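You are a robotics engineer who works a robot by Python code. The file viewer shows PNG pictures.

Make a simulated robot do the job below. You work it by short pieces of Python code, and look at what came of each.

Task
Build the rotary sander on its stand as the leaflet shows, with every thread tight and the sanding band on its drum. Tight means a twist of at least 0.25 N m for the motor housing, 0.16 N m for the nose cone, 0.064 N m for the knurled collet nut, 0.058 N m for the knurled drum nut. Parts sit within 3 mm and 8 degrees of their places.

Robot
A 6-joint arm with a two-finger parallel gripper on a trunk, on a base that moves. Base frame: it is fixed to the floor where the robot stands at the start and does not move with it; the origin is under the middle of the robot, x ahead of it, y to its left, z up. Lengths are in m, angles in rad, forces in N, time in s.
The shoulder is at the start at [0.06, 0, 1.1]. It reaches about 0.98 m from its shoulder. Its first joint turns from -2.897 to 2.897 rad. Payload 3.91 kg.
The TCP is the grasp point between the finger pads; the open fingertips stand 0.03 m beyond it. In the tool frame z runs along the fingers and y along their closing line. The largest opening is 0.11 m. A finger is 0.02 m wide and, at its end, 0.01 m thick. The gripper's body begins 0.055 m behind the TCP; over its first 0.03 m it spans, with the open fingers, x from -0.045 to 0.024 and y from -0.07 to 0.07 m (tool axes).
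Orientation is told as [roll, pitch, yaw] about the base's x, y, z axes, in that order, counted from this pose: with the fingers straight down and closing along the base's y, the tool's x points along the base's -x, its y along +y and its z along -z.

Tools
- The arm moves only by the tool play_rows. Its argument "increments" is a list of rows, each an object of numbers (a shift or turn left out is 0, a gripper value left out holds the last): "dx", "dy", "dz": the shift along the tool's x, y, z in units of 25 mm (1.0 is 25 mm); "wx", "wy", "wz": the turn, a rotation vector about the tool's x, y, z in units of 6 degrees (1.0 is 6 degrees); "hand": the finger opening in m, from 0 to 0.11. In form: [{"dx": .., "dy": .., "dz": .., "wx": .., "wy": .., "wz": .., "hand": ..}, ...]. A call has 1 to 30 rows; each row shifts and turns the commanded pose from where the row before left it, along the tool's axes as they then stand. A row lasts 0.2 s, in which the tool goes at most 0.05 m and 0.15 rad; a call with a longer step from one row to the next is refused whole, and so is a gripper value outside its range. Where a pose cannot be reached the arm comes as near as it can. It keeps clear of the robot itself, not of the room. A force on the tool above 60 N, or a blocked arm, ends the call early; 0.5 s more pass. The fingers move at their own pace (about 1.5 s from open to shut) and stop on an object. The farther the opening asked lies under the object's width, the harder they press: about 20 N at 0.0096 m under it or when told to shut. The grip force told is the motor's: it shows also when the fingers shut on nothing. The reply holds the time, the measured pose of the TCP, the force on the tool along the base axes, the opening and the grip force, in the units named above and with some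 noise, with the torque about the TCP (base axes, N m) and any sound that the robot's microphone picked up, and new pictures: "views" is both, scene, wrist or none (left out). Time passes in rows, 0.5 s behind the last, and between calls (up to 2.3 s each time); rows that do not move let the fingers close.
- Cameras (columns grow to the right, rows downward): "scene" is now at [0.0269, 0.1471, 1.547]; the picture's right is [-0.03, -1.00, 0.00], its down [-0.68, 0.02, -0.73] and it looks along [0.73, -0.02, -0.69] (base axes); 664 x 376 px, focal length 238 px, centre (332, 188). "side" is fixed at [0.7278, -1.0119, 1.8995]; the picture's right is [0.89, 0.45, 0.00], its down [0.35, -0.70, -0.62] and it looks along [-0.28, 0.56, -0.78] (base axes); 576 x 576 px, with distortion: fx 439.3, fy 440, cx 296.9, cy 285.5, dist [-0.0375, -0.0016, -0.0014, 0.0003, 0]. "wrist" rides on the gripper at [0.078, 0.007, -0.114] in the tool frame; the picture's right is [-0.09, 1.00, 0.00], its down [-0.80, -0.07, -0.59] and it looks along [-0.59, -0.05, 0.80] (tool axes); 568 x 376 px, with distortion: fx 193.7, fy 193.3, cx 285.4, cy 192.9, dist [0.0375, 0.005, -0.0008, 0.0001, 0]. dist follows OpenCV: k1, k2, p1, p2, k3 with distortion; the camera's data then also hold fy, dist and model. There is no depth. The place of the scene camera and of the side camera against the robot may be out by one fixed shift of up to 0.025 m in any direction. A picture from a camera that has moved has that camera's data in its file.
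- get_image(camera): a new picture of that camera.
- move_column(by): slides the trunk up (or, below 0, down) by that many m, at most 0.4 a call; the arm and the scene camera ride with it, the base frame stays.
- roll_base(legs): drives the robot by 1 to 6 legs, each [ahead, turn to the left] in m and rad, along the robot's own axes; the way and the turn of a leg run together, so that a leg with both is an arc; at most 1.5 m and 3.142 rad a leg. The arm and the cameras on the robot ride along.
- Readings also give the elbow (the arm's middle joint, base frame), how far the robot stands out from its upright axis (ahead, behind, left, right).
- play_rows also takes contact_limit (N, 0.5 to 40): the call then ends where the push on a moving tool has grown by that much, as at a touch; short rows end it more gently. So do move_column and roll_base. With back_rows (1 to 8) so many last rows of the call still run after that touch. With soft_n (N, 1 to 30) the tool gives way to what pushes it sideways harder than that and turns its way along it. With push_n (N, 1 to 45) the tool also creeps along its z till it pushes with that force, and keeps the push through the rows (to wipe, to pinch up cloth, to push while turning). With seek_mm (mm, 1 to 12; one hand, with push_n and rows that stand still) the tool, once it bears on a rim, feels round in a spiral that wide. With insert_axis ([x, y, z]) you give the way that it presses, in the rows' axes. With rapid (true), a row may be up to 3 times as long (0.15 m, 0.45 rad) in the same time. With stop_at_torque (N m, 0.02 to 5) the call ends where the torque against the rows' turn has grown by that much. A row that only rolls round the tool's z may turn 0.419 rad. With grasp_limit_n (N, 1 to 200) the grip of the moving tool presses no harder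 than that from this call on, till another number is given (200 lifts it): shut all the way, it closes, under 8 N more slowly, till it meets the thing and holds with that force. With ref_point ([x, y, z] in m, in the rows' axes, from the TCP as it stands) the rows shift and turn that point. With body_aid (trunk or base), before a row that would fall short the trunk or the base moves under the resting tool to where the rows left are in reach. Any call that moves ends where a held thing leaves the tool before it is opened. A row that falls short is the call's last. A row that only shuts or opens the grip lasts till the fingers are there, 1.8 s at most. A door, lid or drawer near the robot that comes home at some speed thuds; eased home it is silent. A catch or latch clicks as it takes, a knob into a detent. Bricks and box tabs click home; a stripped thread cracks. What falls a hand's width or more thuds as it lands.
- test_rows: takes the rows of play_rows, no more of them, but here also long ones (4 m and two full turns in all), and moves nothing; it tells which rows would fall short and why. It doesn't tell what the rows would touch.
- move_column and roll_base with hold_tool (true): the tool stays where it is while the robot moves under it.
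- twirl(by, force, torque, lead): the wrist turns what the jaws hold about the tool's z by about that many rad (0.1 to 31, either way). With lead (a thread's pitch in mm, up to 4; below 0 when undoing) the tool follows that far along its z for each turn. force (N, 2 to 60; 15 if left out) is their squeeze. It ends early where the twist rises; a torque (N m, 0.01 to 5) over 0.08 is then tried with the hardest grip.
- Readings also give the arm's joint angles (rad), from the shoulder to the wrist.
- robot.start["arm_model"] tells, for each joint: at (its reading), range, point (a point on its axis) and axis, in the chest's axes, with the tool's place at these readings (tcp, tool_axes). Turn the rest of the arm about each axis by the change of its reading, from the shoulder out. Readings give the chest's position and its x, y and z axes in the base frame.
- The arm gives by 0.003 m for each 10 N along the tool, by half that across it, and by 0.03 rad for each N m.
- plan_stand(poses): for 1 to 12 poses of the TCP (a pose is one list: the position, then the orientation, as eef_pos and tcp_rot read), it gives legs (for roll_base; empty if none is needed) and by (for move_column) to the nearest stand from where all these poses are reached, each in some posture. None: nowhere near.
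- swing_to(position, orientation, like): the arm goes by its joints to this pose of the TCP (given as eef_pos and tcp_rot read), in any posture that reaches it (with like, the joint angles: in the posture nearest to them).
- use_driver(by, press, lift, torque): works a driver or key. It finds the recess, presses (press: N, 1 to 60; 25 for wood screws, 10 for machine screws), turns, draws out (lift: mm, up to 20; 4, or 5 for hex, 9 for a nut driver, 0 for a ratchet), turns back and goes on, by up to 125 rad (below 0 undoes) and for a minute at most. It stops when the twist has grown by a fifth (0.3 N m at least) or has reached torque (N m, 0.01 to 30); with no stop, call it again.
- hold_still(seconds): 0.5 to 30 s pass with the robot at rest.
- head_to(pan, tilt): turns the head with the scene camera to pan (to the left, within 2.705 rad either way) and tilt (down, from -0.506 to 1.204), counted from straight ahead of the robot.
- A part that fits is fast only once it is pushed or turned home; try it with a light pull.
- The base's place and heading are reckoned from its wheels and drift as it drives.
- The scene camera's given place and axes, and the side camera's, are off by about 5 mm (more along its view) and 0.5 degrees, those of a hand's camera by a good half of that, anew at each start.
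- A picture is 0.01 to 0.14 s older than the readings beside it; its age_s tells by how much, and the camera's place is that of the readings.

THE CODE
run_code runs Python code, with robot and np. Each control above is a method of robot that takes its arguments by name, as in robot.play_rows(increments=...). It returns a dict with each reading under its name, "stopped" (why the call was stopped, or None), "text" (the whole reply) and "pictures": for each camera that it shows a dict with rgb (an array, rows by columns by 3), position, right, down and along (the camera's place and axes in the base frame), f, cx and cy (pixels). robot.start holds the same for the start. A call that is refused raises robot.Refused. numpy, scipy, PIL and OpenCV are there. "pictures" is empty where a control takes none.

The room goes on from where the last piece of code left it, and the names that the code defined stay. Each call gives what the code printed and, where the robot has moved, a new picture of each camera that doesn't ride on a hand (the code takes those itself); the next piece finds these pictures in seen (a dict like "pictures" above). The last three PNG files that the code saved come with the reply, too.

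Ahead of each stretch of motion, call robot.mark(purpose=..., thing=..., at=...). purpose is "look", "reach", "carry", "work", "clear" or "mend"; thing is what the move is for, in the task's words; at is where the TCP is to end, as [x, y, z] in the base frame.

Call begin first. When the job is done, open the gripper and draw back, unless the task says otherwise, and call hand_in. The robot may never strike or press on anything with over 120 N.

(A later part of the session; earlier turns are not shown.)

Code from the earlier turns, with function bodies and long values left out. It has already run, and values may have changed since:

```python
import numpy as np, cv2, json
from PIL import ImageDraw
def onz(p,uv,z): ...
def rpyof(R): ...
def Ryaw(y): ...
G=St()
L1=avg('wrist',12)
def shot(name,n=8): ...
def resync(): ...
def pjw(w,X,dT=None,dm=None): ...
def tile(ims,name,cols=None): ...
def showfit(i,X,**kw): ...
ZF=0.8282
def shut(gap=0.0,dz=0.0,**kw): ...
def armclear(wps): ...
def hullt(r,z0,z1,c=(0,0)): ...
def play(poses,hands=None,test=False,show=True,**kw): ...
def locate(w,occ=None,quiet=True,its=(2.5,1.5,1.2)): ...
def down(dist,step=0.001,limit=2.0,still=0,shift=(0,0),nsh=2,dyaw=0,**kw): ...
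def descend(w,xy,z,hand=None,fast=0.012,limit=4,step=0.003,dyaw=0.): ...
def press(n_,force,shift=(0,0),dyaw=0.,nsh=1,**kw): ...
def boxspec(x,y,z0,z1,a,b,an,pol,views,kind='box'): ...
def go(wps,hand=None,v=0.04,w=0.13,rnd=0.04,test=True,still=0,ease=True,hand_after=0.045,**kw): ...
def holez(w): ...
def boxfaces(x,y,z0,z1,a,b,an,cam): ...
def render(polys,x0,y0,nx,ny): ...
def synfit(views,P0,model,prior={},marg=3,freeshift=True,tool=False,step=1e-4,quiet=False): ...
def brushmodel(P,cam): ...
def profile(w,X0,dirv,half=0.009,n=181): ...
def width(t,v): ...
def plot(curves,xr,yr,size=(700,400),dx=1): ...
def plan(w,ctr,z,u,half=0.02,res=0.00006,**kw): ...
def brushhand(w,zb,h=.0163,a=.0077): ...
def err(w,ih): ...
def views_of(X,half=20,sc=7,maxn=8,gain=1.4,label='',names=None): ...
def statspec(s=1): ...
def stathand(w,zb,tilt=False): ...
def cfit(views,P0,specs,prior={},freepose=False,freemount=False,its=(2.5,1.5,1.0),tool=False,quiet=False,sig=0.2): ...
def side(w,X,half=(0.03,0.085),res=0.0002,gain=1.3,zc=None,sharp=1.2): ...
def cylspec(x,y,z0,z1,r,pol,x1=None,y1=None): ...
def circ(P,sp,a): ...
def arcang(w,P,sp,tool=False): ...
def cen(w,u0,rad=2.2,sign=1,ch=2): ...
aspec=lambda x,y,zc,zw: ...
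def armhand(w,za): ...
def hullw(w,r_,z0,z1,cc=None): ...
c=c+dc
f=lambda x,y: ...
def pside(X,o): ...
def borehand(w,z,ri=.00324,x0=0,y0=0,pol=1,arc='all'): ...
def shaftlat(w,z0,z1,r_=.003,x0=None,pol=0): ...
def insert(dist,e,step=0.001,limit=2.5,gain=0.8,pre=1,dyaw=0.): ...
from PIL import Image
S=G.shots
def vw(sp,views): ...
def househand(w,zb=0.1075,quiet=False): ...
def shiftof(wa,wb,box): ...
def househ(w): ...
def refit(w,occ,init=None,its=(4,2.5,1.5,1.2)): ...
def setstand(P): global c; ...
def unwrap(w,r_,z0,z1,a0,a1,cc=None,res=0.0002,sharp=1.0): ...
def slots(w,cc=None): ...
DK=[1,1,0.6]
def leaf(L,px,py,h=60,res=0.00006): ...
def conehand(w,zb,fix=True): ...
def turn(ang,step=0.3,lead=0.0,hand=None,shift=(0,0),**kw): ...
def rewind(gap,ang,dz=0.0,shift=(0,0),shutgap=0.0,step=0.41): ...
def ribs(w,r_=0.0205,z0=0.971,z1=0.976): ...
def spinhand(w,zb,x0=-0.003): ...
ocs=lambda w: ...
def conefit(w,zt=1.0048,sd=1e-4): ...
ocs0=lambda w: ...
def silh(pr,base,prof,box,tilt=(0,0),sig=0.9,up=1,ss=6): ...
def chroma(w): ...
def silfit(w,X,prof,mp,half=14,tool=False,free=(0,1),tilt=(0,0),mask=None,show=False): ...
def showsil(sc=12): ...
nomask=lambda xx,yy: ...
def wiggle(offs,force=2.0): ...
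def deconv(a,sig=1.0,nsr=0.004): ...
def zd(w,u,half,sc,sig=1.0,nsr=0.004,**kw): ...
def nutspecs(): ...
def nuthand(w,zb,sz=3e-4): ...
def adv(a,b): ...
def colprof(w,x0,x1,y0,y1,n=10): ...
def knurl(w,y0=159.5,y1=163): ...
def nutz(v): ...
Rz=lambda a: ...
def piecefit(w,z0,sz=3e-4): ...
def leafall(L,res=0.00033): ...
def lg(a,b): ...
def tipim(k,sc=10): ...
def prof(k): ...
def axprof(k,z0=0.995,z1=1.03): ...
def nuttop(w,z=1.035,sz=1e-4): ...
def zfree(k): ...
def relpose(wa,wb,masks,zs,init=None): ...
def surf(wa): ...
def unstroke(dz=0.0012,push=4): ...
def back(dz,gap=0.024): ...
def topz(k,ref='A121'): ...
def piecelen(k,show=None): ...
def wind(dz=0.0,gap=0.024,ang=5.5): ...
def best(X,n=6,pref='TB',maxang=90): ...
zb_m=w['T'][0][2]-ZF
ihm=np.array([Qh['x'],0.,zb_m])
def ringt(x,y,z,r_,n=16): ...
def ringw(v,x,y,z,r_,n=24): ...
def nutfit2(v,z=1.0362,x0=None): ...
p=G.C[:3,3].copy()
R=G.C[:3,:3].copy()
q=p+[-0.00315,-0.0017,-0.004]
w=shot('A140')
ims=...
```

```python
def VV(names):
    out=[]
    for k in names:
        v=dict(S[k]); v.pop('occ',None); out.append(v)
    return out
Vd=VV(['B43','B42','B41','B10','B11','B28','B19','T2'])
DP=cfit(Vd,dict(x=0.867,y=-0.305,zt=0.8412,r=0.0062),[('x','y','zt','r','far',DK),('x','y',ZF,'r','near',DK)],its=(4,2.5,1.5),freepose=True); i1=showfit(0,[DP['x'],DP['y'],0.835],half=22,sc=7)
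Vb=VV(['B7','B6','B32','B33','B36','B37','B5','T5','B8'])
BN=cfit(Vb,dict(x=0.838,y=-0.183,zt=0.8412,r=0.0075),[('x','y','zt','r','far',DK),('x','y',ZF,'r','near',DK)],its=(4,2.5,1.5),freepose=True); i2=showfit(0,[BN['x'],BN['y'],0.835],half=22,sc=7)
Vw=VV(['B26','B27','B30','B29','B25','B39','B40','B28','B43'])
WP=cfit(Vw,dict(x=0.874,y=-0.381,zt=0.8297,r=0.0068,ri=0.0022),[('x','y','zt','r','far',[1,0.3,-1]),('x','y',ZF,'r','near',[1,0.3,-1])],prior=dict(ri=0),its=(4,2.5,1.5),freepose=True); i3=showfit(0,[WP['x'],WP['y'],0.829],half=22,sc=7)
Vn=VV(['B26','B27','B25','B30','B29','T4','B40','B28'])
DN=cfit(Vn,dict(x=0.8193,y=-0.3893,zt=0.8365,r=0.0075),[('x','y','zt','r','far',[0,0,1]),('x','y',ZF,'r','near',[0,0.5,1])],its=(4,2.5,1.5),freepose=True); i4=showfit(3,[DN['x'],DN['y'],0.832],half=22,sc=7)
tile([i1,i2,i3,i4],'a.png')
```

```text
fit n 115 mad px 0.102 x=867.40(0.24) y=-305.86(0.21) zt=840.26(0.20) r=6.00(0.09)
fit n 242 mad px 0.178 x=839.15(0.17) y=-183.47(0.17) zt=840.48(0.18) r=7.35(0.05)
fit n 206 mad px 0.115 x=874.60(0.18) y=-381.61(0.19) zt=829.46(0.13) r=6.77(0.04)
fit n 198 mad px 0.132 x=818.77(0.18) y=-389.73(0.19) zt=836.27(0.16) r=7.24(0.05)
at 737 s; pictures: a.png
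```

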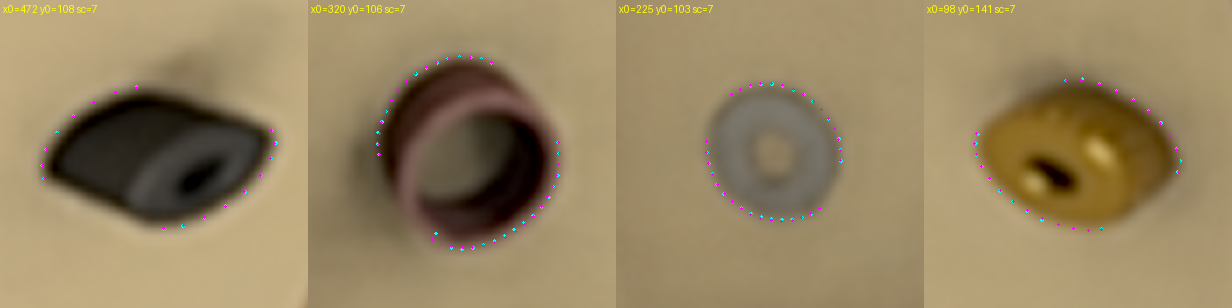

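```python
robot.mark(purpose='clear',thing='mandrel',at=[c[0],c[1],1.105])
p=G.C[:3,3].copy(); R=G.C[:3,:3].copy()
r=play([(p+[0,0,0.001],R),(p+[0,0,0.001],R)]+[(p+[0,0,z],R) for z in(0.008,0.02,0.029,0.029)],[0.022]*6)
w=shot('A141'); ocs1=lambda w:[hullw(w,0.031,0.84,0.975),hullw(w,0.021,0.97,1.005),hullw(w,0.009,1.0,1.07)]; locate(w,ocs1(w))
zd(w,pjw(w,[c[0],c[1],1.045])[0],(20,26),16,sig=0.9,nsr=0.01,auto=99,pts=ringw(w,c[0],c[1],1.0447,0.0074)+ringw(w,c[0],c[1],1.067,0.0018,12)).save('a.png')
# wall check from saved views
for k in('B28','B10','B19'):
    print(k,S[k]['T'][0],rpyof(S[k]['T'][1]))
for k in S:
    if k[0]=='B' and S[k]['T'][0][0]>0.83: print(k,np.round(S[k]['T'][0],3),round(rpyof(S[k]['T'][1])[2],2),S[k]['gap'])
```

```text
t 738.8 p [0.566  0.2309 1.1007] rpy [-0.002, -0.006, -1.893] F [-0.1, 0.9, 0.9] T [0.01, -0.01, 0.02] gap 0.0216 grip 0.1 q6 2.759
   fused [0.5661 0.2304 1.1014] [-0.0022 -0.0038 -1.8925]
A141 pose [0.5661 0.2304 1.1014] [-0.0017 -0.0038 -1.8926] minus cmd [ 3.1641  2.9277 -3.495 ] [-3.0763  2.7643 -2.6069]
located n 111 dT [ 0.737  -0.3799  1.0946 -0.7826 -1.44    0.4408]
B28 [ 0.6891 -0.4127  0.8905] [-0.0011 -0.0028  1.8716]
B10 [ 0.6715 -0.225   0.8813] [0.0022 0.003  1.1067]
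B19 [ 0.8491 -0.4401  0.9606] [0.0041 0.0034 0.4   ]
B5 [ 0.879 -0.159  0.889] 1.52 0.0304
B6 [ 0.882 -0.155  0.861] 1.52 0.0271
B7 [ 0.882 -0.155  0.859] 1.52 0.0179
B14 [ 0.857 -0.513  0.884] 1.89 0.0196
B15 [ 0.858 -0.514  0.869] 1.81 0.0067
B18 [ 0.848 -0.44   1.013] 0.4 0.0218
B19 [ 0.849 -0.44   0.961] 0.4 0.0058
B25 [ 0.846 -0.349  0.884] 1.7 0.0296
B26 [ 0.844 -0.348  0.861] 1.7 0.0296
B27 [ 0.844 -0.349  0.861] 1.7 0.0174
at 739 s; pictures: scene, side, a.png
```

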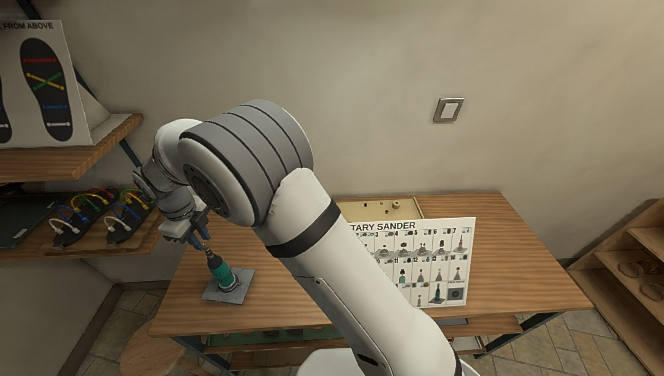

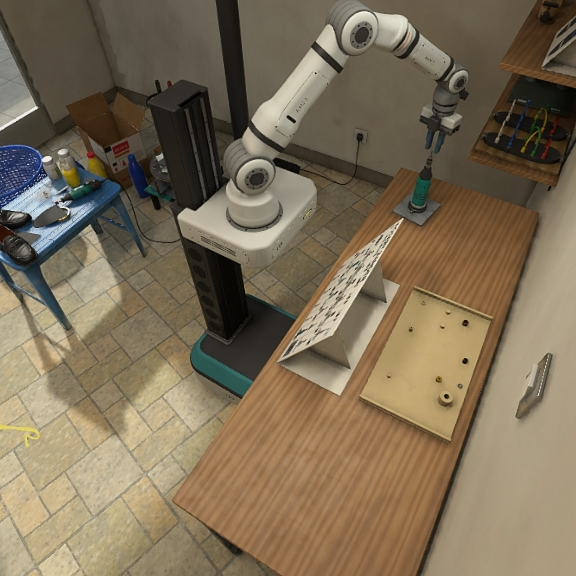

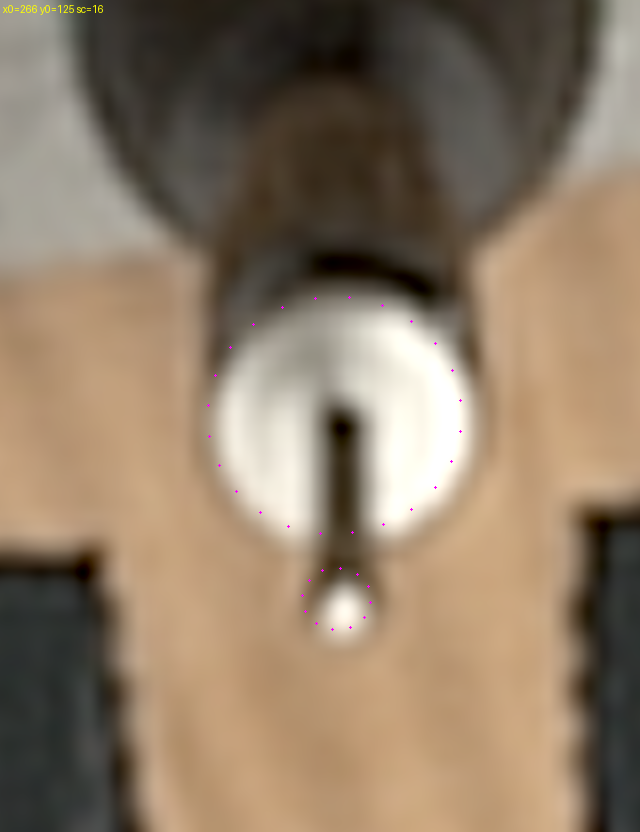

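```python
rodA141=np.array([286.9,162.9]); print('rod top at z=1.067',(onz(w,rodA141,1.067)[:2]-c)*1e3,'flange',(onz(w,np.array([286.95,150.9]),1.0447)[:2]-c)*1e3)
resync(); p=G.C[:3,3].copy()
YD=-0.075; Rd=Ryaw(YD); xy=np.array([DP['x'],DP['y']])
wps=[(p+[0.004,-0.004,0.012],Ryaw(-1.85)),((0.74,0.0,1.09),Ryaw(-0.95)),((xy[0]-0.01,xy[1]+0.015,0.94),Rd),((xy[0]+0.002,xy[1]+0.001,0.878),Rd)]
armclear(wps)
robot.mark(purpose='reach',thing='rubber drum',at=[xy[0],xy[1],0.8612])
r=go(wps,hand=0.023,still=1)
w=shot('B44')
Qd=cfit([w],dict(x=DP['x'],y=DP['y'],zt=DP['zt'],r=DP['r']),[('x','y','zt','r','far',DK),('x','y',ZF,'r','near',DK)],prior=dict(zt=1e-4,r=1e-4),its=(4,2.5,1.5))
showfit(0,[Qd['x'],Qd['y'],0.835],half=35,sc=10).save('a.png')
```

```text
rod top at z=1.067 [-0.0793 -0.9413] flange [ 0.3733 -0.4131]
arm axis clear 0.177 camera/body clear 0.133
t 743.0 p [ 0.8669 -0.3065  0.8788] rpy [0.0, 0.0, -0.08] F [-1.0, 0.1, 0.4] T [-0.01, 0.02, 0.03] gap 0.0224 grip 0.1 q6 -0.042
   fused [ 0.8672 -0.3066  0.8786] [ 0.0015  0.0006 -0.0791]
B44 pose [ 0.8672 -0.3062  0.8786] [ 0.0022  0.0003 -0.0795] minus cmd [-2.236  -1.3632  0.5962] [ 2.2273  0.177  -4.4893]
fit n 24 mad px 0.119 x=867.95(0.10) y=-305.40(0.11) zt=840.27(0.10) r=6.04(0.06)
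at 743 s; pictures: scene, side, a.png
```

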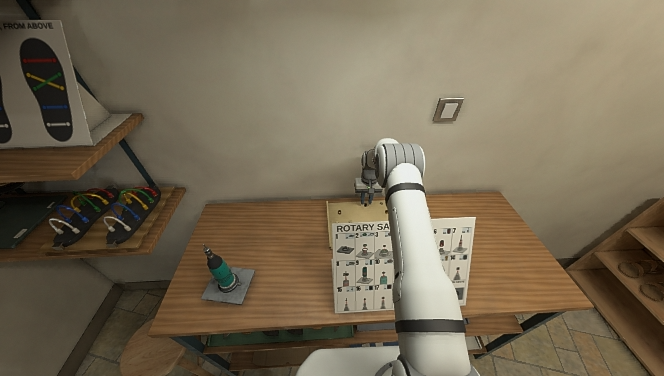

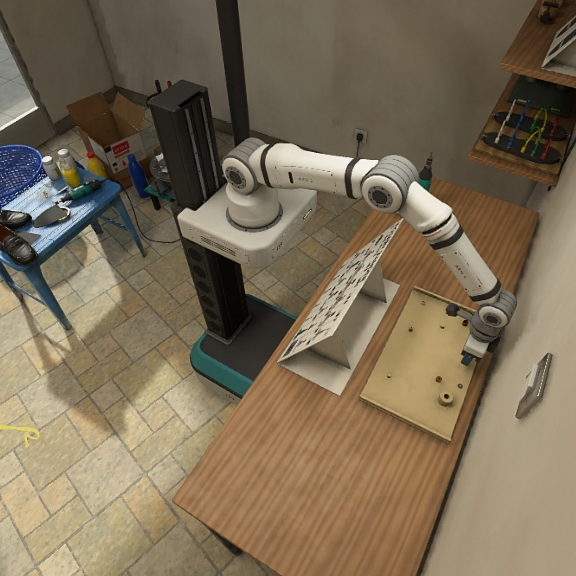

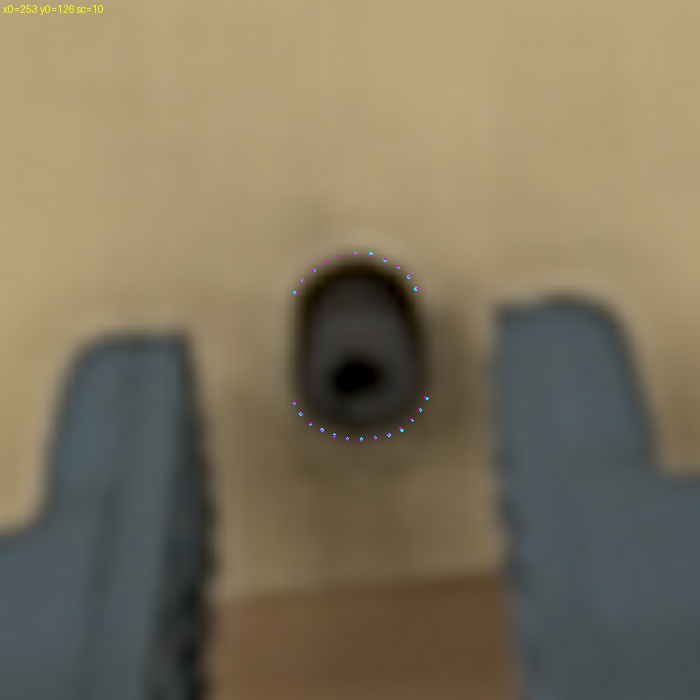

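```python
r=descend(w,(Qd['x'],Qd['y']),0.8612,step=0.004,limit=3)
r=shut()
w=shot('B45'); zb=w['T'][0][2]-ZF
def handcyl(v,zb,h,r_,pol=DK,sz=2e-4,x0=0.):
    return cfit([v],dict(x=x0,y=0.,zb=zb,h=h,r=r_),[('x','y','zb','r','near',pol),('x','y','zb-h','r','far',pol)],prior=dict(zb=sz,h=0,r=1e-4),tool=True,its=(3,2,1.5))
Qh=handcyl(w,zb,DP['zt']-ZF,DP['r']); ihd=np.array([Qh['x'],Qh['y'],Qh['zb']])
showfit(0,[Qh['x'],Qh['y'],0.027],half=30,sc=12).save('a.png')
```

```text
t 744.5 p [ 0.8686 -0.3055  0.8621] rpy [0.0, -0.002, -0.08] F [0.2, 0.2, 0.5] T [0.01, 0.01, -0.03] gap 0.0224 grip 0.0 q6 -0.038
   fused [ 0.8686 -0.3059  0.8624] [ 0.0014 -0.002  -0.0809]
t 745.3 p [ 0.8687 -0.3054  0.8619] rpy [0.002, -0.001, -0.072] F [-0.01, 0.1, -0.09] T [-0.01, 0.01, -0.02] gap 0.0113 grip 19.7 q6 -0.047
   fused [ 0.8686 -0.3059  0.8622] [ 0.0022 -0.0015 -0.0723]
B45 pose [ 0.8684 -0.3058  0.8621] [ 0.0023 -0.0016 -0.0721] minus cmd [-1.753  -1.8026  1.4913] [ 2.1995 -1.8123  2.8701]
fit n 18 mad px 0.112 x=-0.53(0.14) y=0.08(0.16) zb=33.88(0.20) r=6.06(0.06)
at 745 s; pictures: scene, side, a.png
```

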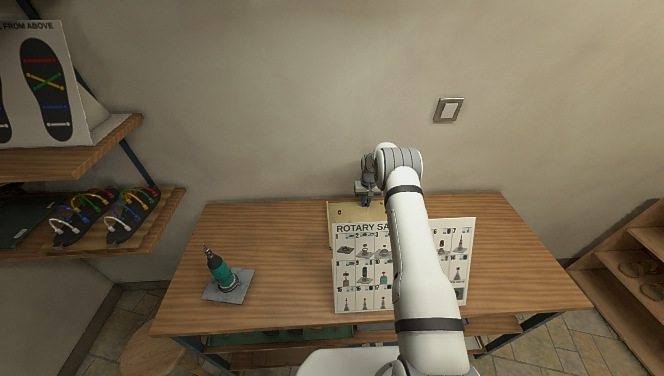

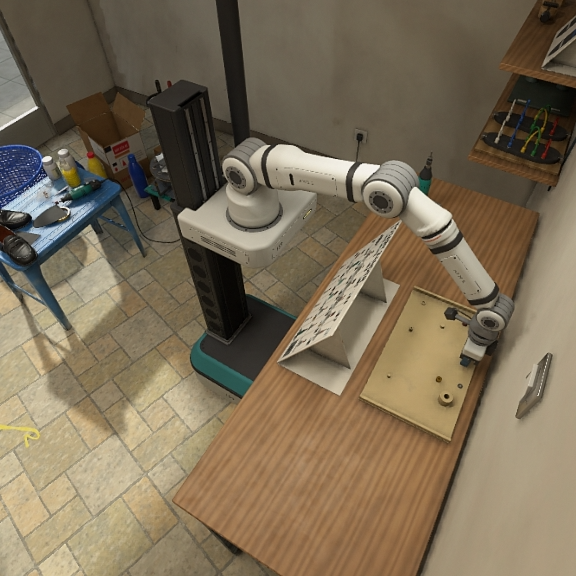

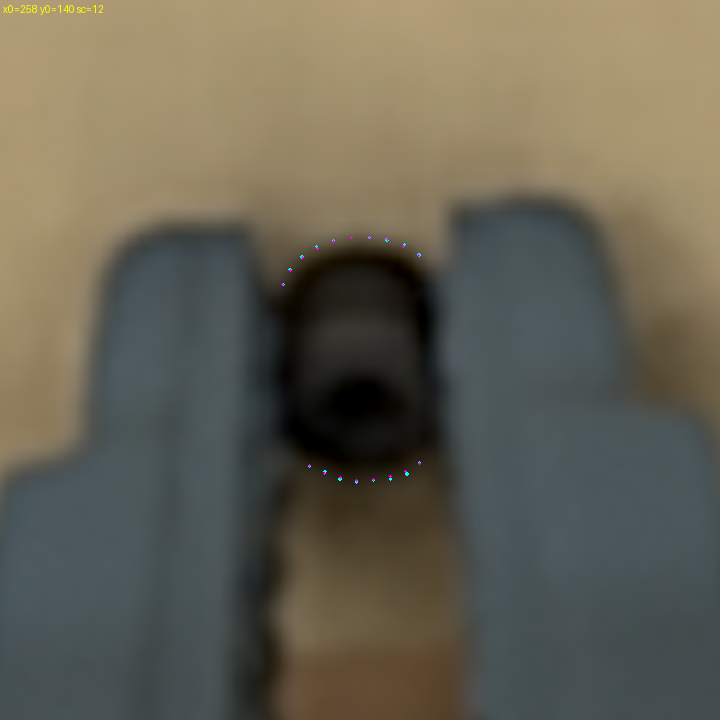

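```python
YS=-0.075; Rs_=Ryaw(YS); tg=c+[0.0,-0.0005]-(Rs_@ihd)[:2]
resync(); G.C[:3,:3]=Rd; p=G.C[:3,3].copy()
robot.mark(purpose='carry',thing='rubber drum',at=[tg[0],tg[1],1.078])
off=np.array([-0.0022,-0.002])
wps=[(p+[-0.005,0.005,0.07],Rd),((0.74,0.0,1.11),Rs_),((tg[0]+off[0],tg[1]+off[1],1.128),Rs_),((tg[0]+off[0],tg[1]+off[1],1.114),Rs_)]
armclear(wps)
r=go(wps,still=1,rnd=0.035)
w=shot('A142'); locate(w,ocs1(w)); print('err',err(w,ihd))
zd(w,(287,156),(20,26),16,sig=0.9,nsr=0.01,auto=99,pts=ringw(w,c[0],c[1],1.0447,0.0074)+ringw(w,c[0],c[1],1.067,0.0018,12),dots=ringt(ihd[0],ihd[1],ihd[2],0.006)+ringt(ihd[0],ihd[1],ihd[2]-0.012,0.0021)).save('a.png')
```

```text
arm axis clear 0.18 camera/body clear 0.14
t 749.9 p [0.5644 0.2313 1.1118] rpy [0.002, -0.001, -0.072] F [-0.2, 0.5, 0.6] T [-0.02, 0.03, 0.01] gap 0.0113 grip 19.7 q6 0.942
   fused [0.5645 0.2314 1.1124] [ 0.0024 -0.0007 -0.0721]
A142 pose [0.5645 0.2317 1.1124] [ 0.0028 -0.0011 -0.0725] minus cmd [ 0.2614  1.9604 -1.5638] [ 2.7387 -1.3045  2.5306]
located n 127 dT [ 0.1287  0.2616  1.0534  0.5813 -0.4476 -0.8354]
err (array([-0.002 , -0.0003]), np.float64(1.0796122751847828))
at 750 s; pictures: scene, side, a.png
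```

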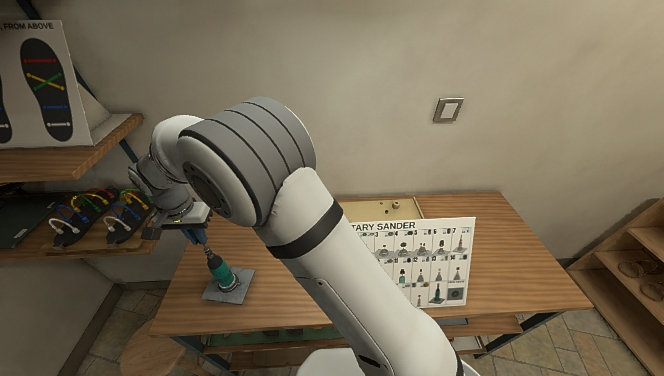

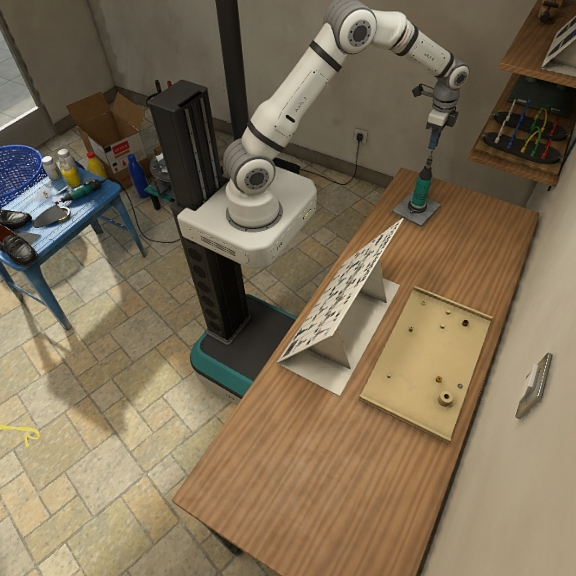

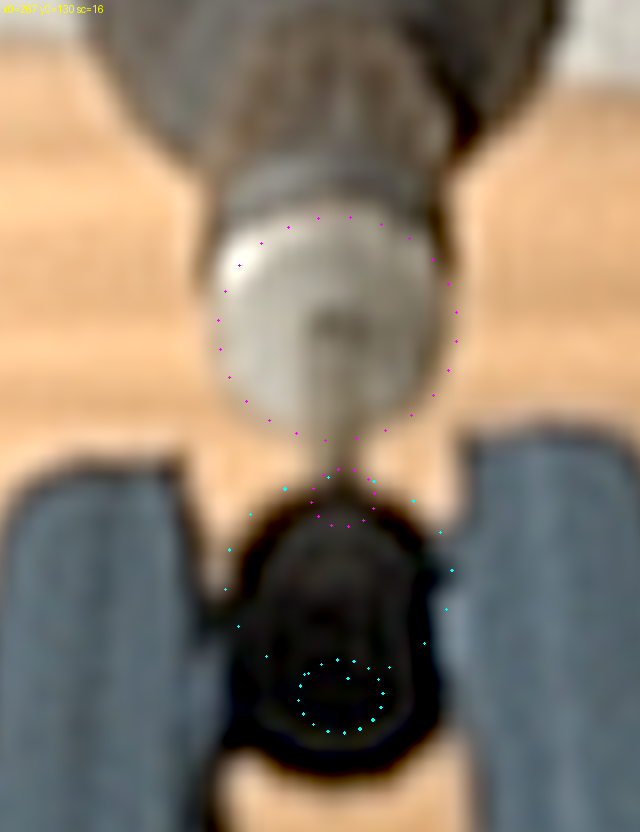

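```python
va=dict(S['A141']); va.pop('occ'); vb=dict(S['A142']); vb['occ']=[hullt(0.0068,0.02,0.035,ihd[:2])]
RD=cfit([va,vb],dict(x=c[0],y=c[1],x1=c[0],y1=c[1],zf=1.0447,rf=0.0074,rr=0.0019),[cylspec('x','y','zf+0.002','zf+0.021','rr',0,'x1','y1'),('x','y','zf','rf','far',[1,0,-1])],prior=dict(rr=2e-4,rf=2e-4,x1=7e-4,y1=7e-4,x=7e-4,y=7e-4),its=(2,1.5,1.2))
print((np.array([RD['x'],RD['y']])-c)*1e3,(np.array([RD['x1'],RD['y1']])-c)*1e3)
tile([showfit(i,[c[0],c[1],1.05],half=20,sc=14) for i in(0,1)],'a.png')
```

```text
fit n 44 mad px 0.159 x=567.37(0.12) y=231.95(0.12) x1=567.22(0.18) y1=232.06(0.17) zf=1044.09(0.61) rf=7.43(0.18) rr=1.87(0.06)
[ 0.4425 -0.3409] [ 0.2879 -0.2291]
at 750 s; pictures: a.png
```

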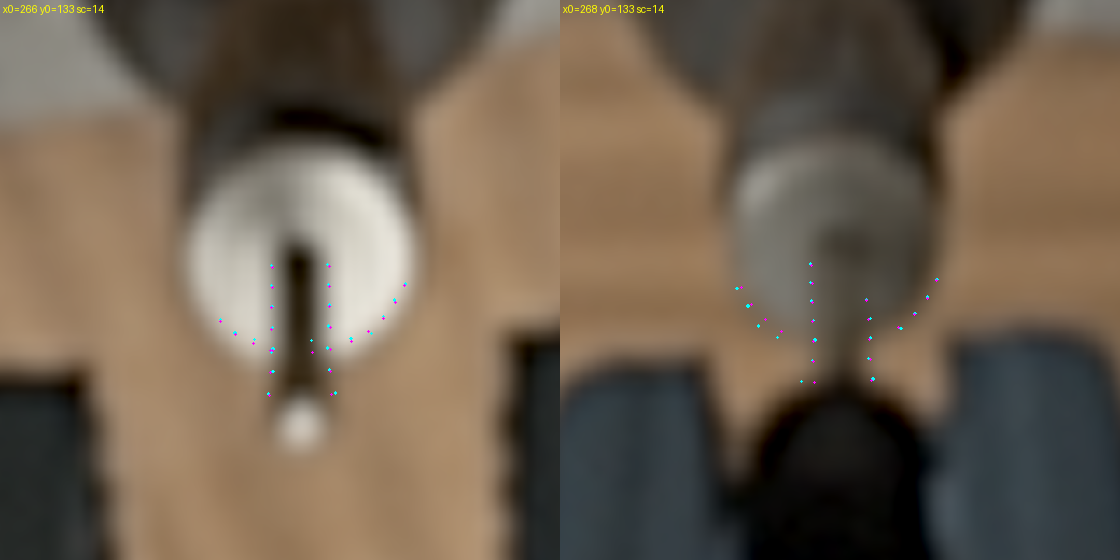

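```python
G.tgt=np.array([0.0003,-0.0003]); e,z=err(w,ihd)
def approach(e,dz,n=3):
    p=G.C[:3,3].copy(); R=G.C[:3,:3].copy(); q=p+[-e[0],-e[1],-dz]
    ps=[(p+np.r_[(q-p)[:2]*min(1,(i+1)/(n-1)),(q-p)[2]*(i+1)/n],R) for i in range(n)]; ps.append(ps[-1])
    return play(ps,contact_limit=3)
r=approach(e,z-1.0692)
w=shot('A143'); locate(w,ocs1(w)); print('err',err(w,ihd))
zd(w,(287,158),(20,26),16,sig=0.9,nsr=0.01,auto=99,pts=ringw(w,*(c+G.tgt),1.0447,0.0074)+ringw(w,*(c+G.tgt),1.067,0.0018,12),dots=ringt(ihd[0],ihd[1],ihd[2],0.006)+ringt(ihd[0],ihd[1],ihd[2]-0.012,0.0021)).save('a.png')
```

```text
t 751.1 p [0.5677 0.2321 1.1016] rpy [0.002, -0.001, -0.072] F [0.5, -0.5, -0.2] T [0.03, -0.02, 0.01] gap 0.0113 grip 19.8 q6 0.939
   fused [0.5672 0.2315 1.1017] [ 0.0022 -0.0005 -0.0721]
A143 pose [0.5673 0.2315 1.1016] [ 0.0021 -0.0006 -0.072 ] minus cmd [ 1.0232  1.929  -1.9525] [ 2.0488 -0.731   3.0051]
located n 127 dT [ 0.2641  0.1269  0.9152  0.2683 -0.7071 -0.7536]
err (array([ 0.0009, -0.0002]), np.float64(1.0686728300452264))
at 751 s; pictures: scene, side, a.png
```

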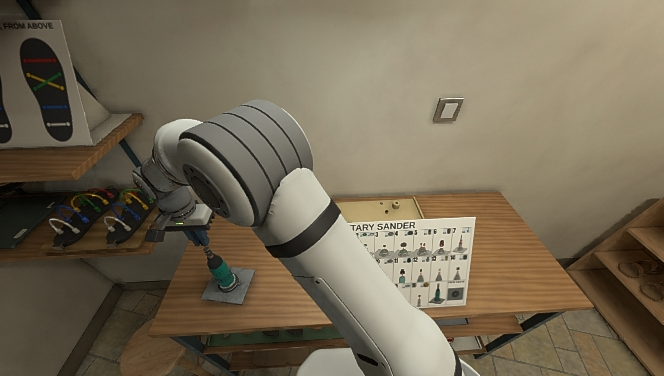

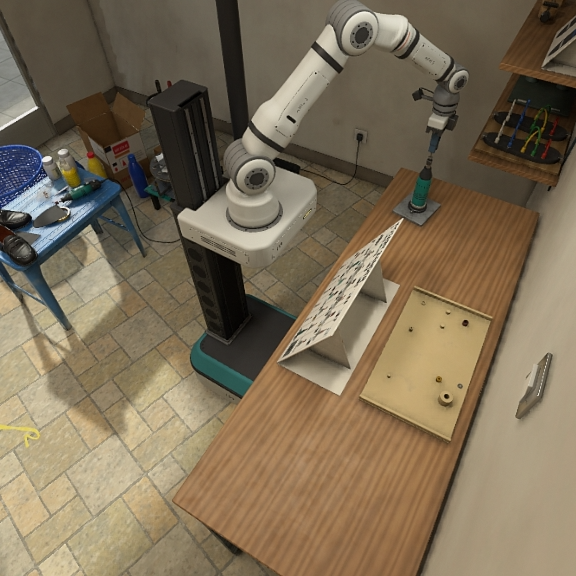

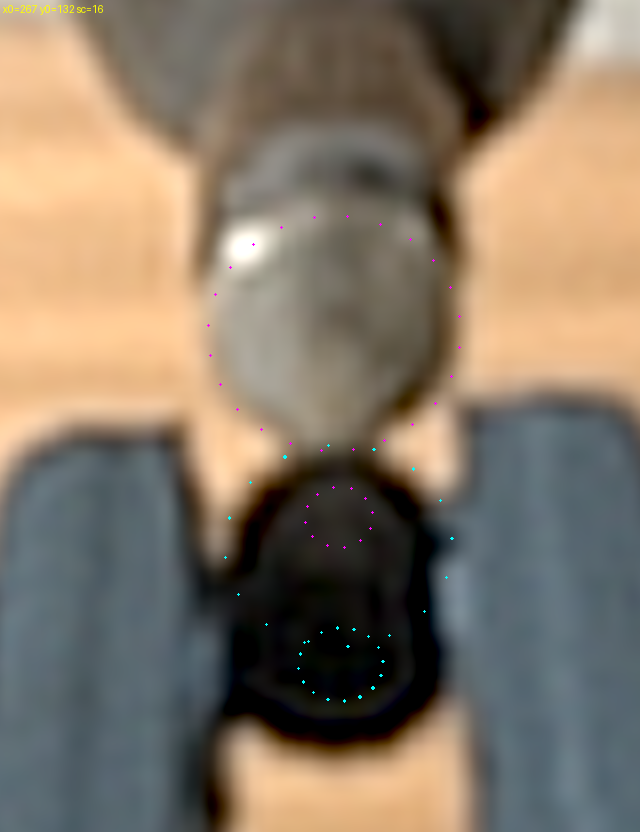

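```python
r=insert(0.027,(0.0005,-0.0002),step=0.001,limit=2.0,gain=1.0)
w=shot('A144'); locate(w,ocs1(w)); print('err',err(w,ihd))
zd(w,(287,160),(20,26),16,sig=0.9,nsr=0.01,auto=99,pts=ringw(w,*(c+G.tgt),1.0447,0.0074)).save('a.png')
```

```text
t 757.2 p [0.5671 0.2317 1.0779] rpy [0.002, -0.001, -0.072] F [-0.5, 0.5, 0.8] T [0.0, -0.01, -0.01] gap 0.0113 grip 20.1 q6 0.939
   >> stopped in row 28: the force on the tool changed by as much as was asked; the commanded pose now lies on the row's line, as far along as the tool got
   fused [0.5671 0.2316 1.0786] [ 0.0023 -0.0006 -0.0721]
A144 pose [0.5671 0.2319 1.0787] [ 0.0027 -0.0007 -0.0721] minus cmd [ 1.3216  2.0589 -1.7761] [ 2.6118 -0.9133  2.8718]
located n 125 dT [ 0.0806  0.2617  0.407   0.4401 -0.3553 -0.4069]
err (array([0.0005, 0.0003]), np.float64(1.0452438972036042))
at 757 s; pictures: scene, side, a.png
```

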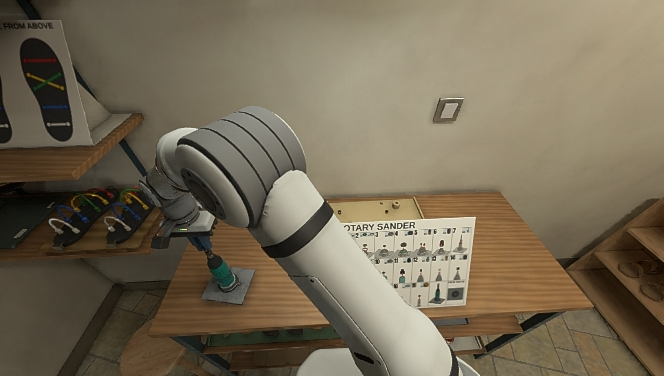

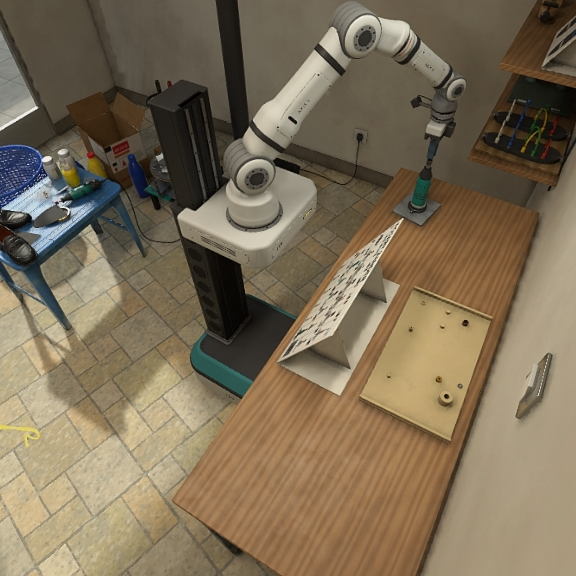

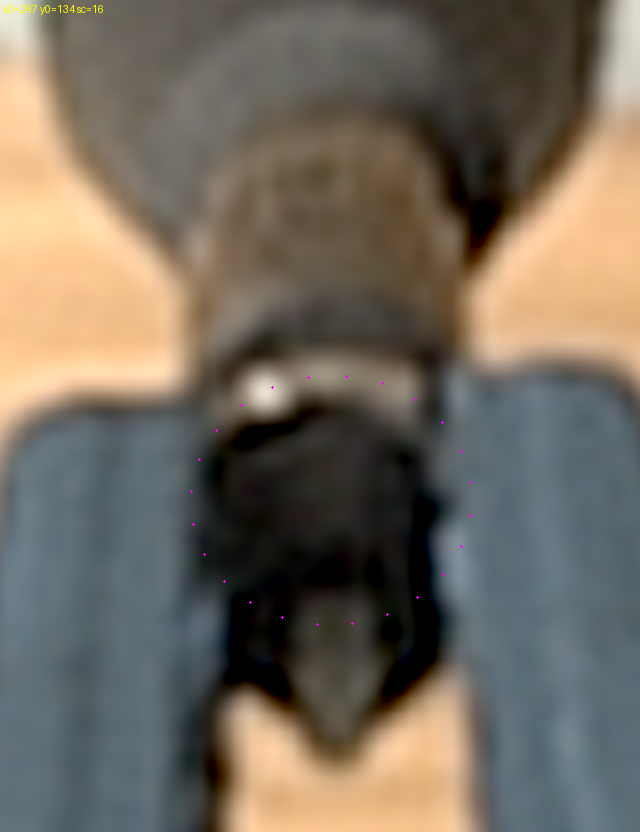

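```python
r=press(5,6)
robot.mark(purpose='clear',thing='rubber drum',at=[c[0],c[1],1.103])
p=G.C[:3,3].copy(); R=G.C[:3,:3].copy()
r=play([(p+[0,0,0.0015],R),(p+[0,0,0.0015],R)]+[(p+[0,0,z],R) for z in(0.008,0.019,0.027,0.027)],[0.025]*6)
w=shot('A145'); locate(w,ocs1(w))
zd(w,(287,156),(20,26),16,sig=0.9,nsr=0.01,auto=99,pts=ringw(w,*(c+G.tgt),1.0573,0.006)+ringw(w,*(c+G.tgt),1.067,0.0018,12)).save('a.png')
```

```text
t 758.3 p [0.5671 0.2312 1.0779] rpy [0.002, -0.001, -0.072] F [0.11, 0.08, 5.25] T [-0.05, 0.03, -0.01] gap 0.0113 grip 19.7 q6 0.939
   fused [0.5671 0.2313 1.0788] [ 0.0035 -0.0015 -0.0722]
t 759.7 p [0.5672 0.2315 1.1018] rpy [0.003, -0.001, -0.072] F [-0.6, -0.4, -0.3] T [0.03, -0.03, -0.04] gap 0.025 grip 0.1 q6 0.941
   fused [0.5667 0.2315 1.1019] [ 0.0036 -0.0013 -0.0727]
A145 pose [0.5666 0.2319 1.1018] [ 0.0039 -0.0016 -0.0727] minus cmd [ 0.8646  2.1347 -5.9092] [ 3.7366 -1.8602  2.3278]
located n 127 dT [ 0.0638 -0.0237  1.1237 -0.0426 -0.3272 -0.4761]
at 760 s; pictures: scene, side, a.png
```

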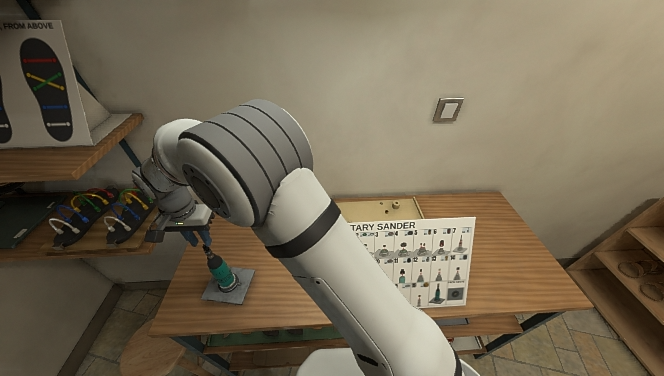

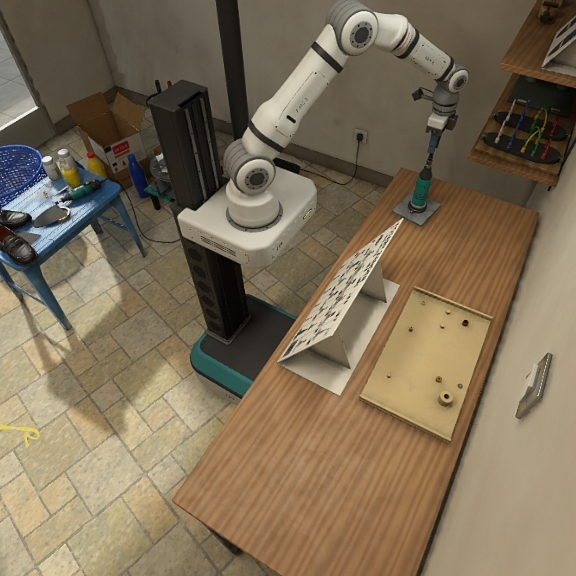

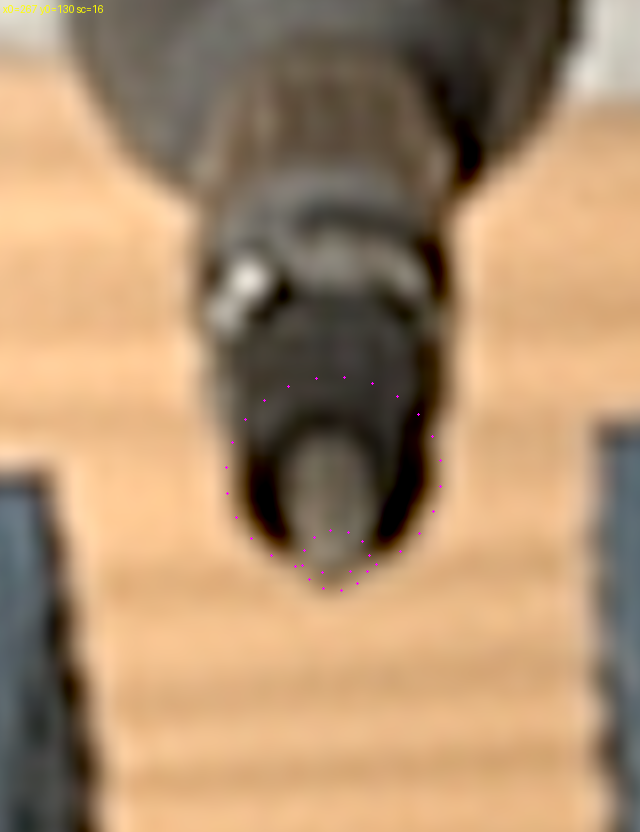

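```python
Qt=cfit([dict(w,occ=[])],dict(x=c[0],y=c[1],zt=1.0573,r=0.006),[('x','y','zt','r','far',DK),cylspec('x','y','zt-0.006','zt','r',DK)],prior=dict(zt=0,r=5e-5),its=(2,1.5,1.2)); print('drum',(np.array([Qt['x'],Qt['y']])-c)*1e3)
resync(); G.C[:3,:3]=Rs_; p=G.C[:3,3].copy()
xy=np.array([BN['x'],BN['y']])
wps=[(p+[0.004,-0.004,0.012],Rd),((0.74,0.02,1.08),Rd),((xy[0]-0.008,xy[1]+0.012,0.94),Rd),((xy[0]+0.0025,xy[1]+0.0015,0.878),Rd)]
armclear(wps)
robot.mark(purpose='reach',thing='sanding band',at=[xy[0],xy[1],0.8612])
r=go(wps,still=1)
w=shot('B46')
Qd=cfit([w],dict(x=BN['x'],y=BN['y'],zt=BN['zt'],r=BN['r']),[('x','y','zt','r','far',DK),('x','y',ZF,'r','near',DK)],prior=dict(zt=1e-4,r=1e-4),its=(4,2.5,1.5))
showfit(0,[Qd['x'],Qd['y'],0.835],half=35,sc=10).save('a.png')
```

```text
fit n 18 mad px 0.239 x=567.47(0.18) y=231.98(0.11) r=6.01(0.05)
drum [ 0.5393 -0.3107]
arm axis clear 0.18 camera/body clear 0.137
t 763.7 p [ 0.8417 -0.1828  0.879 ] rpy [0.002, -0.001, -0.072] F [-0.6, -0.1, 0.3] T [0.0, 0.0, 0.02] gap 0.025 grip 0.0 q6 0.131
   fused [ 0.8419 -0.1831  0.8793] [ 0.0029 -0.0014 -0.0716]
B46 pose [ 0.8418 -0.1825  0.8794] [ 0.0031 -0.0015 -0.0716] minus cmd [ 0.124  -0.5698  1.376 ] [ 3.0075 -1.7194  3.4034]
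fit n 28 mad px 0.258 x=838.72(0.12) y=-183.59(0.12) zt=840.45(0.10) r=7.23(0.07)
at 764 s; pictures: scene, side, a.png
```

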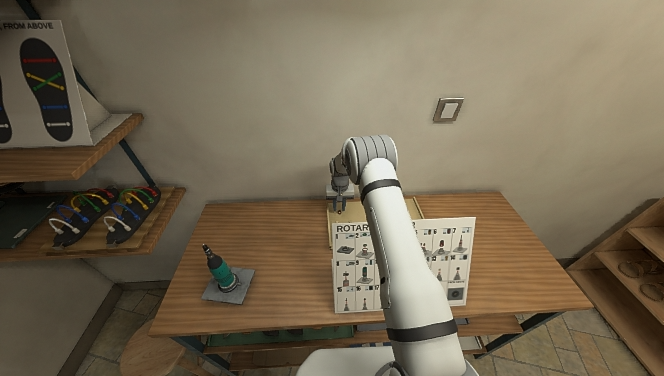

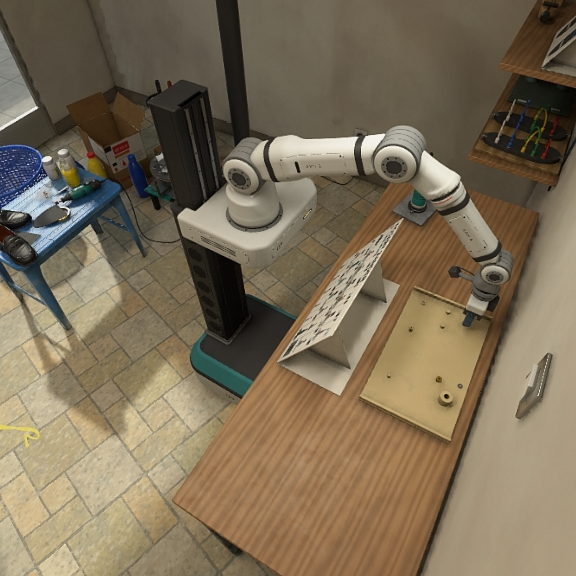

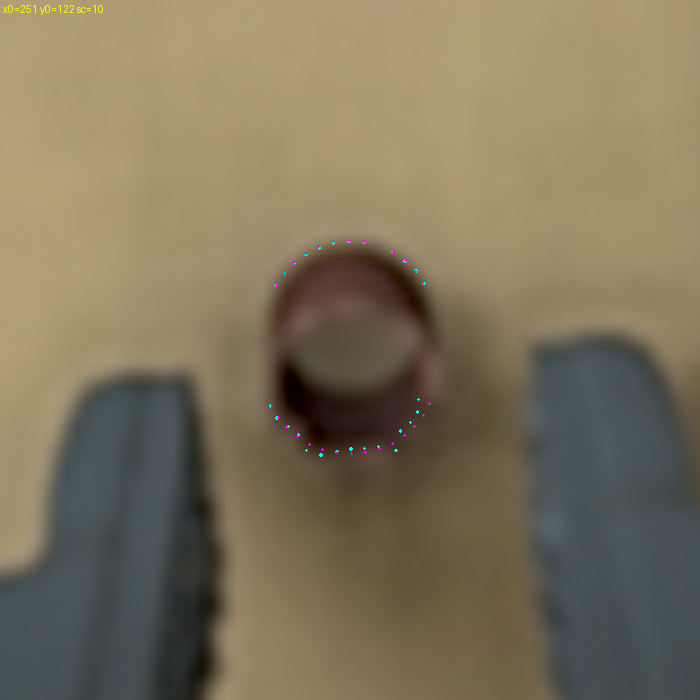

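```python
r=descend(w,(Qd['x']+0.0002,Qd['y']),0.8612,step=0.004,limit=3)
r=shut(0.008)
w=shot('B47'); zb=w['T'][0][2]-ZF
Qh=handcyl(w,zb,BN['zt']-ZF,BN['r'],pol=[0,1,0.6]); ihb=np.array([Qh['x'],Qh['y'],Qh['zb']])
showfit(0,[Qh['x'],Qh['y'],0.027],half=30,sc=12).save('a.png')
```

```text
t 765.0 p [ 0.838  -0.1837  0.8607] rpy [0.002, -0.001, -0.072] F [-0.2, 0.5, -0.5] T [-0.03, -0.01, 0.01] gap 0.025 grip 0.2 q6 0.131
   fused [ 0.8383 -0.1836  0.8611] [ 0.0027 -0.0006 -0.0717]
t 765.9 p [ 0.8382 -0.1834  0.8612] rpy [-0.008, 0.0, -0.072] F [0.31, -0.52, -0.1] T [0.03, -0.01, -0.04] gap 0.0146 grip 12.4 q6 0.143
   fused [ 0.8384 -0.1838  0.8611] [-0.0066  0.0001 -0.0719]
B47 pose [ 0.8382 -0.1835  0.861 ] [-0.0063 -0.0001 -0.0723] minus cmd [-0.6217 -0.4609  1.1969] [-6.2721  0.3292  2.6576]
fit n 25 mad px 0.149 x=-0.73(0.14) y=0.00(0.13) zb=32.77(0.20) r=7.52(0.06)
at 766 s; pictures: scene, side, a.png
```

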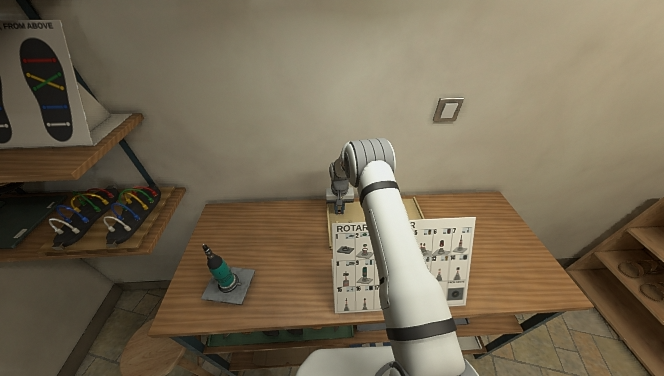

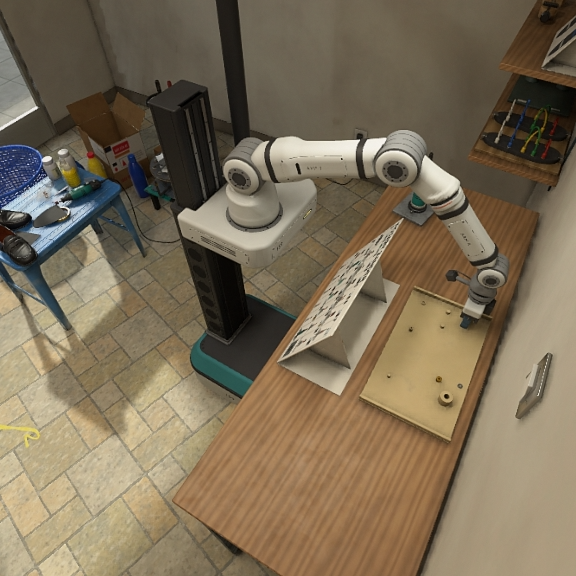

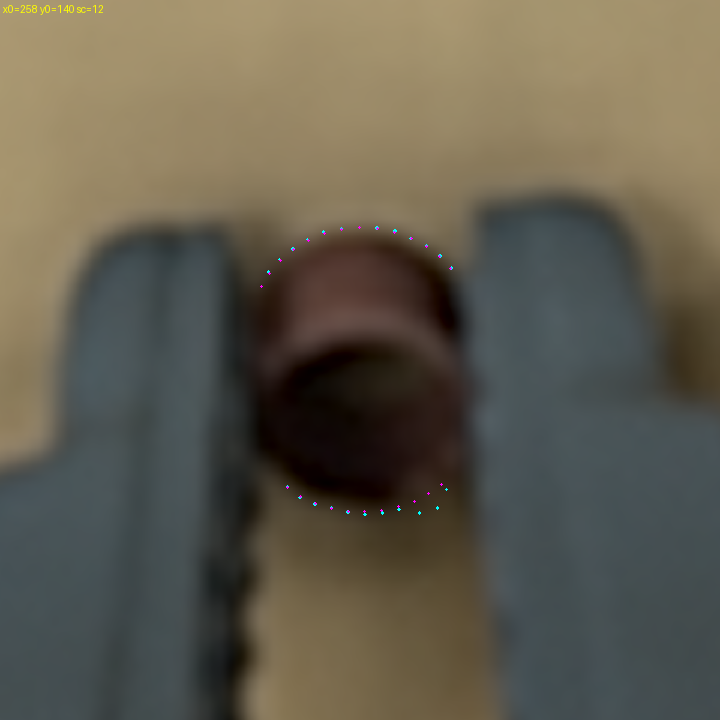

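```python
G.tgt=np.array([0.0004,-0.0003]); tg=c+G.tgt-(Rs_@ihb)[:2]
resync(); G.C[:3,:3]=Rd; p=G.C[:3,3].copy()
robot.mark(purpose='carry',thing='sanding band',at=[tg[0],tg[1],1.077])
off=np.array([0.0,-0.001])
wps=[(p+[-0.005,0.005,0.07],Rd),((0.73,0.03,1.11),Rs_),((tg[0]+off[0],tg[1]+off[1],1.128),Rs_),((tg[0]+off[0],tg[1]+off[1],1.104),Rs_)]
armclear(wps)
r=go(wps,still=1,rnd=0.035)
w=shot('A146'); locate(w,ocs1(w)); print('err',err(w,ihb))
zd(w,(287,158),(20,26),16,sig=0.9,nsr=0.01,auto=99,pts=ringw(w,*(c+G.tgt),1.0573,0.006)+ringw(w,*(c+G.tgt),1.0453,0.0074),dots=ringt(ihb[0],ihb[1],ihb[2],0.0074)+ringt(ihb[0],ihb[1],ihb[2]-0.0123,0.0074)).save('a.png')
```

```text
arm axis clear 0.18 camera/body clear 0.137
t 770.1 p [0.567  0.2331 1.1009] rpy [-0.008, 0.0, -0.072] F [-0.6, -0.2, 0.0] T [0.0, -0.01, 0.0] gap 0.0146 grip 12.5 q6 0.944
   fused [0.5666 0.2324 1.1021] [-0.0056 -0.0005 -0.0717]
A146 pose [0.5664 0.2322 1.102 ] [-0.0057 -0.0005 -0.0718] minus cmd [-0.2261  1.1363 -1.9746] [-5.7179 -0.0364  3.2202]
located n 127 dT [ 0.3732  0.1464  1.1194  0.3198 -0.9035 -0.8132]
err (array([0.0002, 0.0001]), np.float64(1.0703789058344924))
at 770 s; pictures: scene, side, a.png
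```

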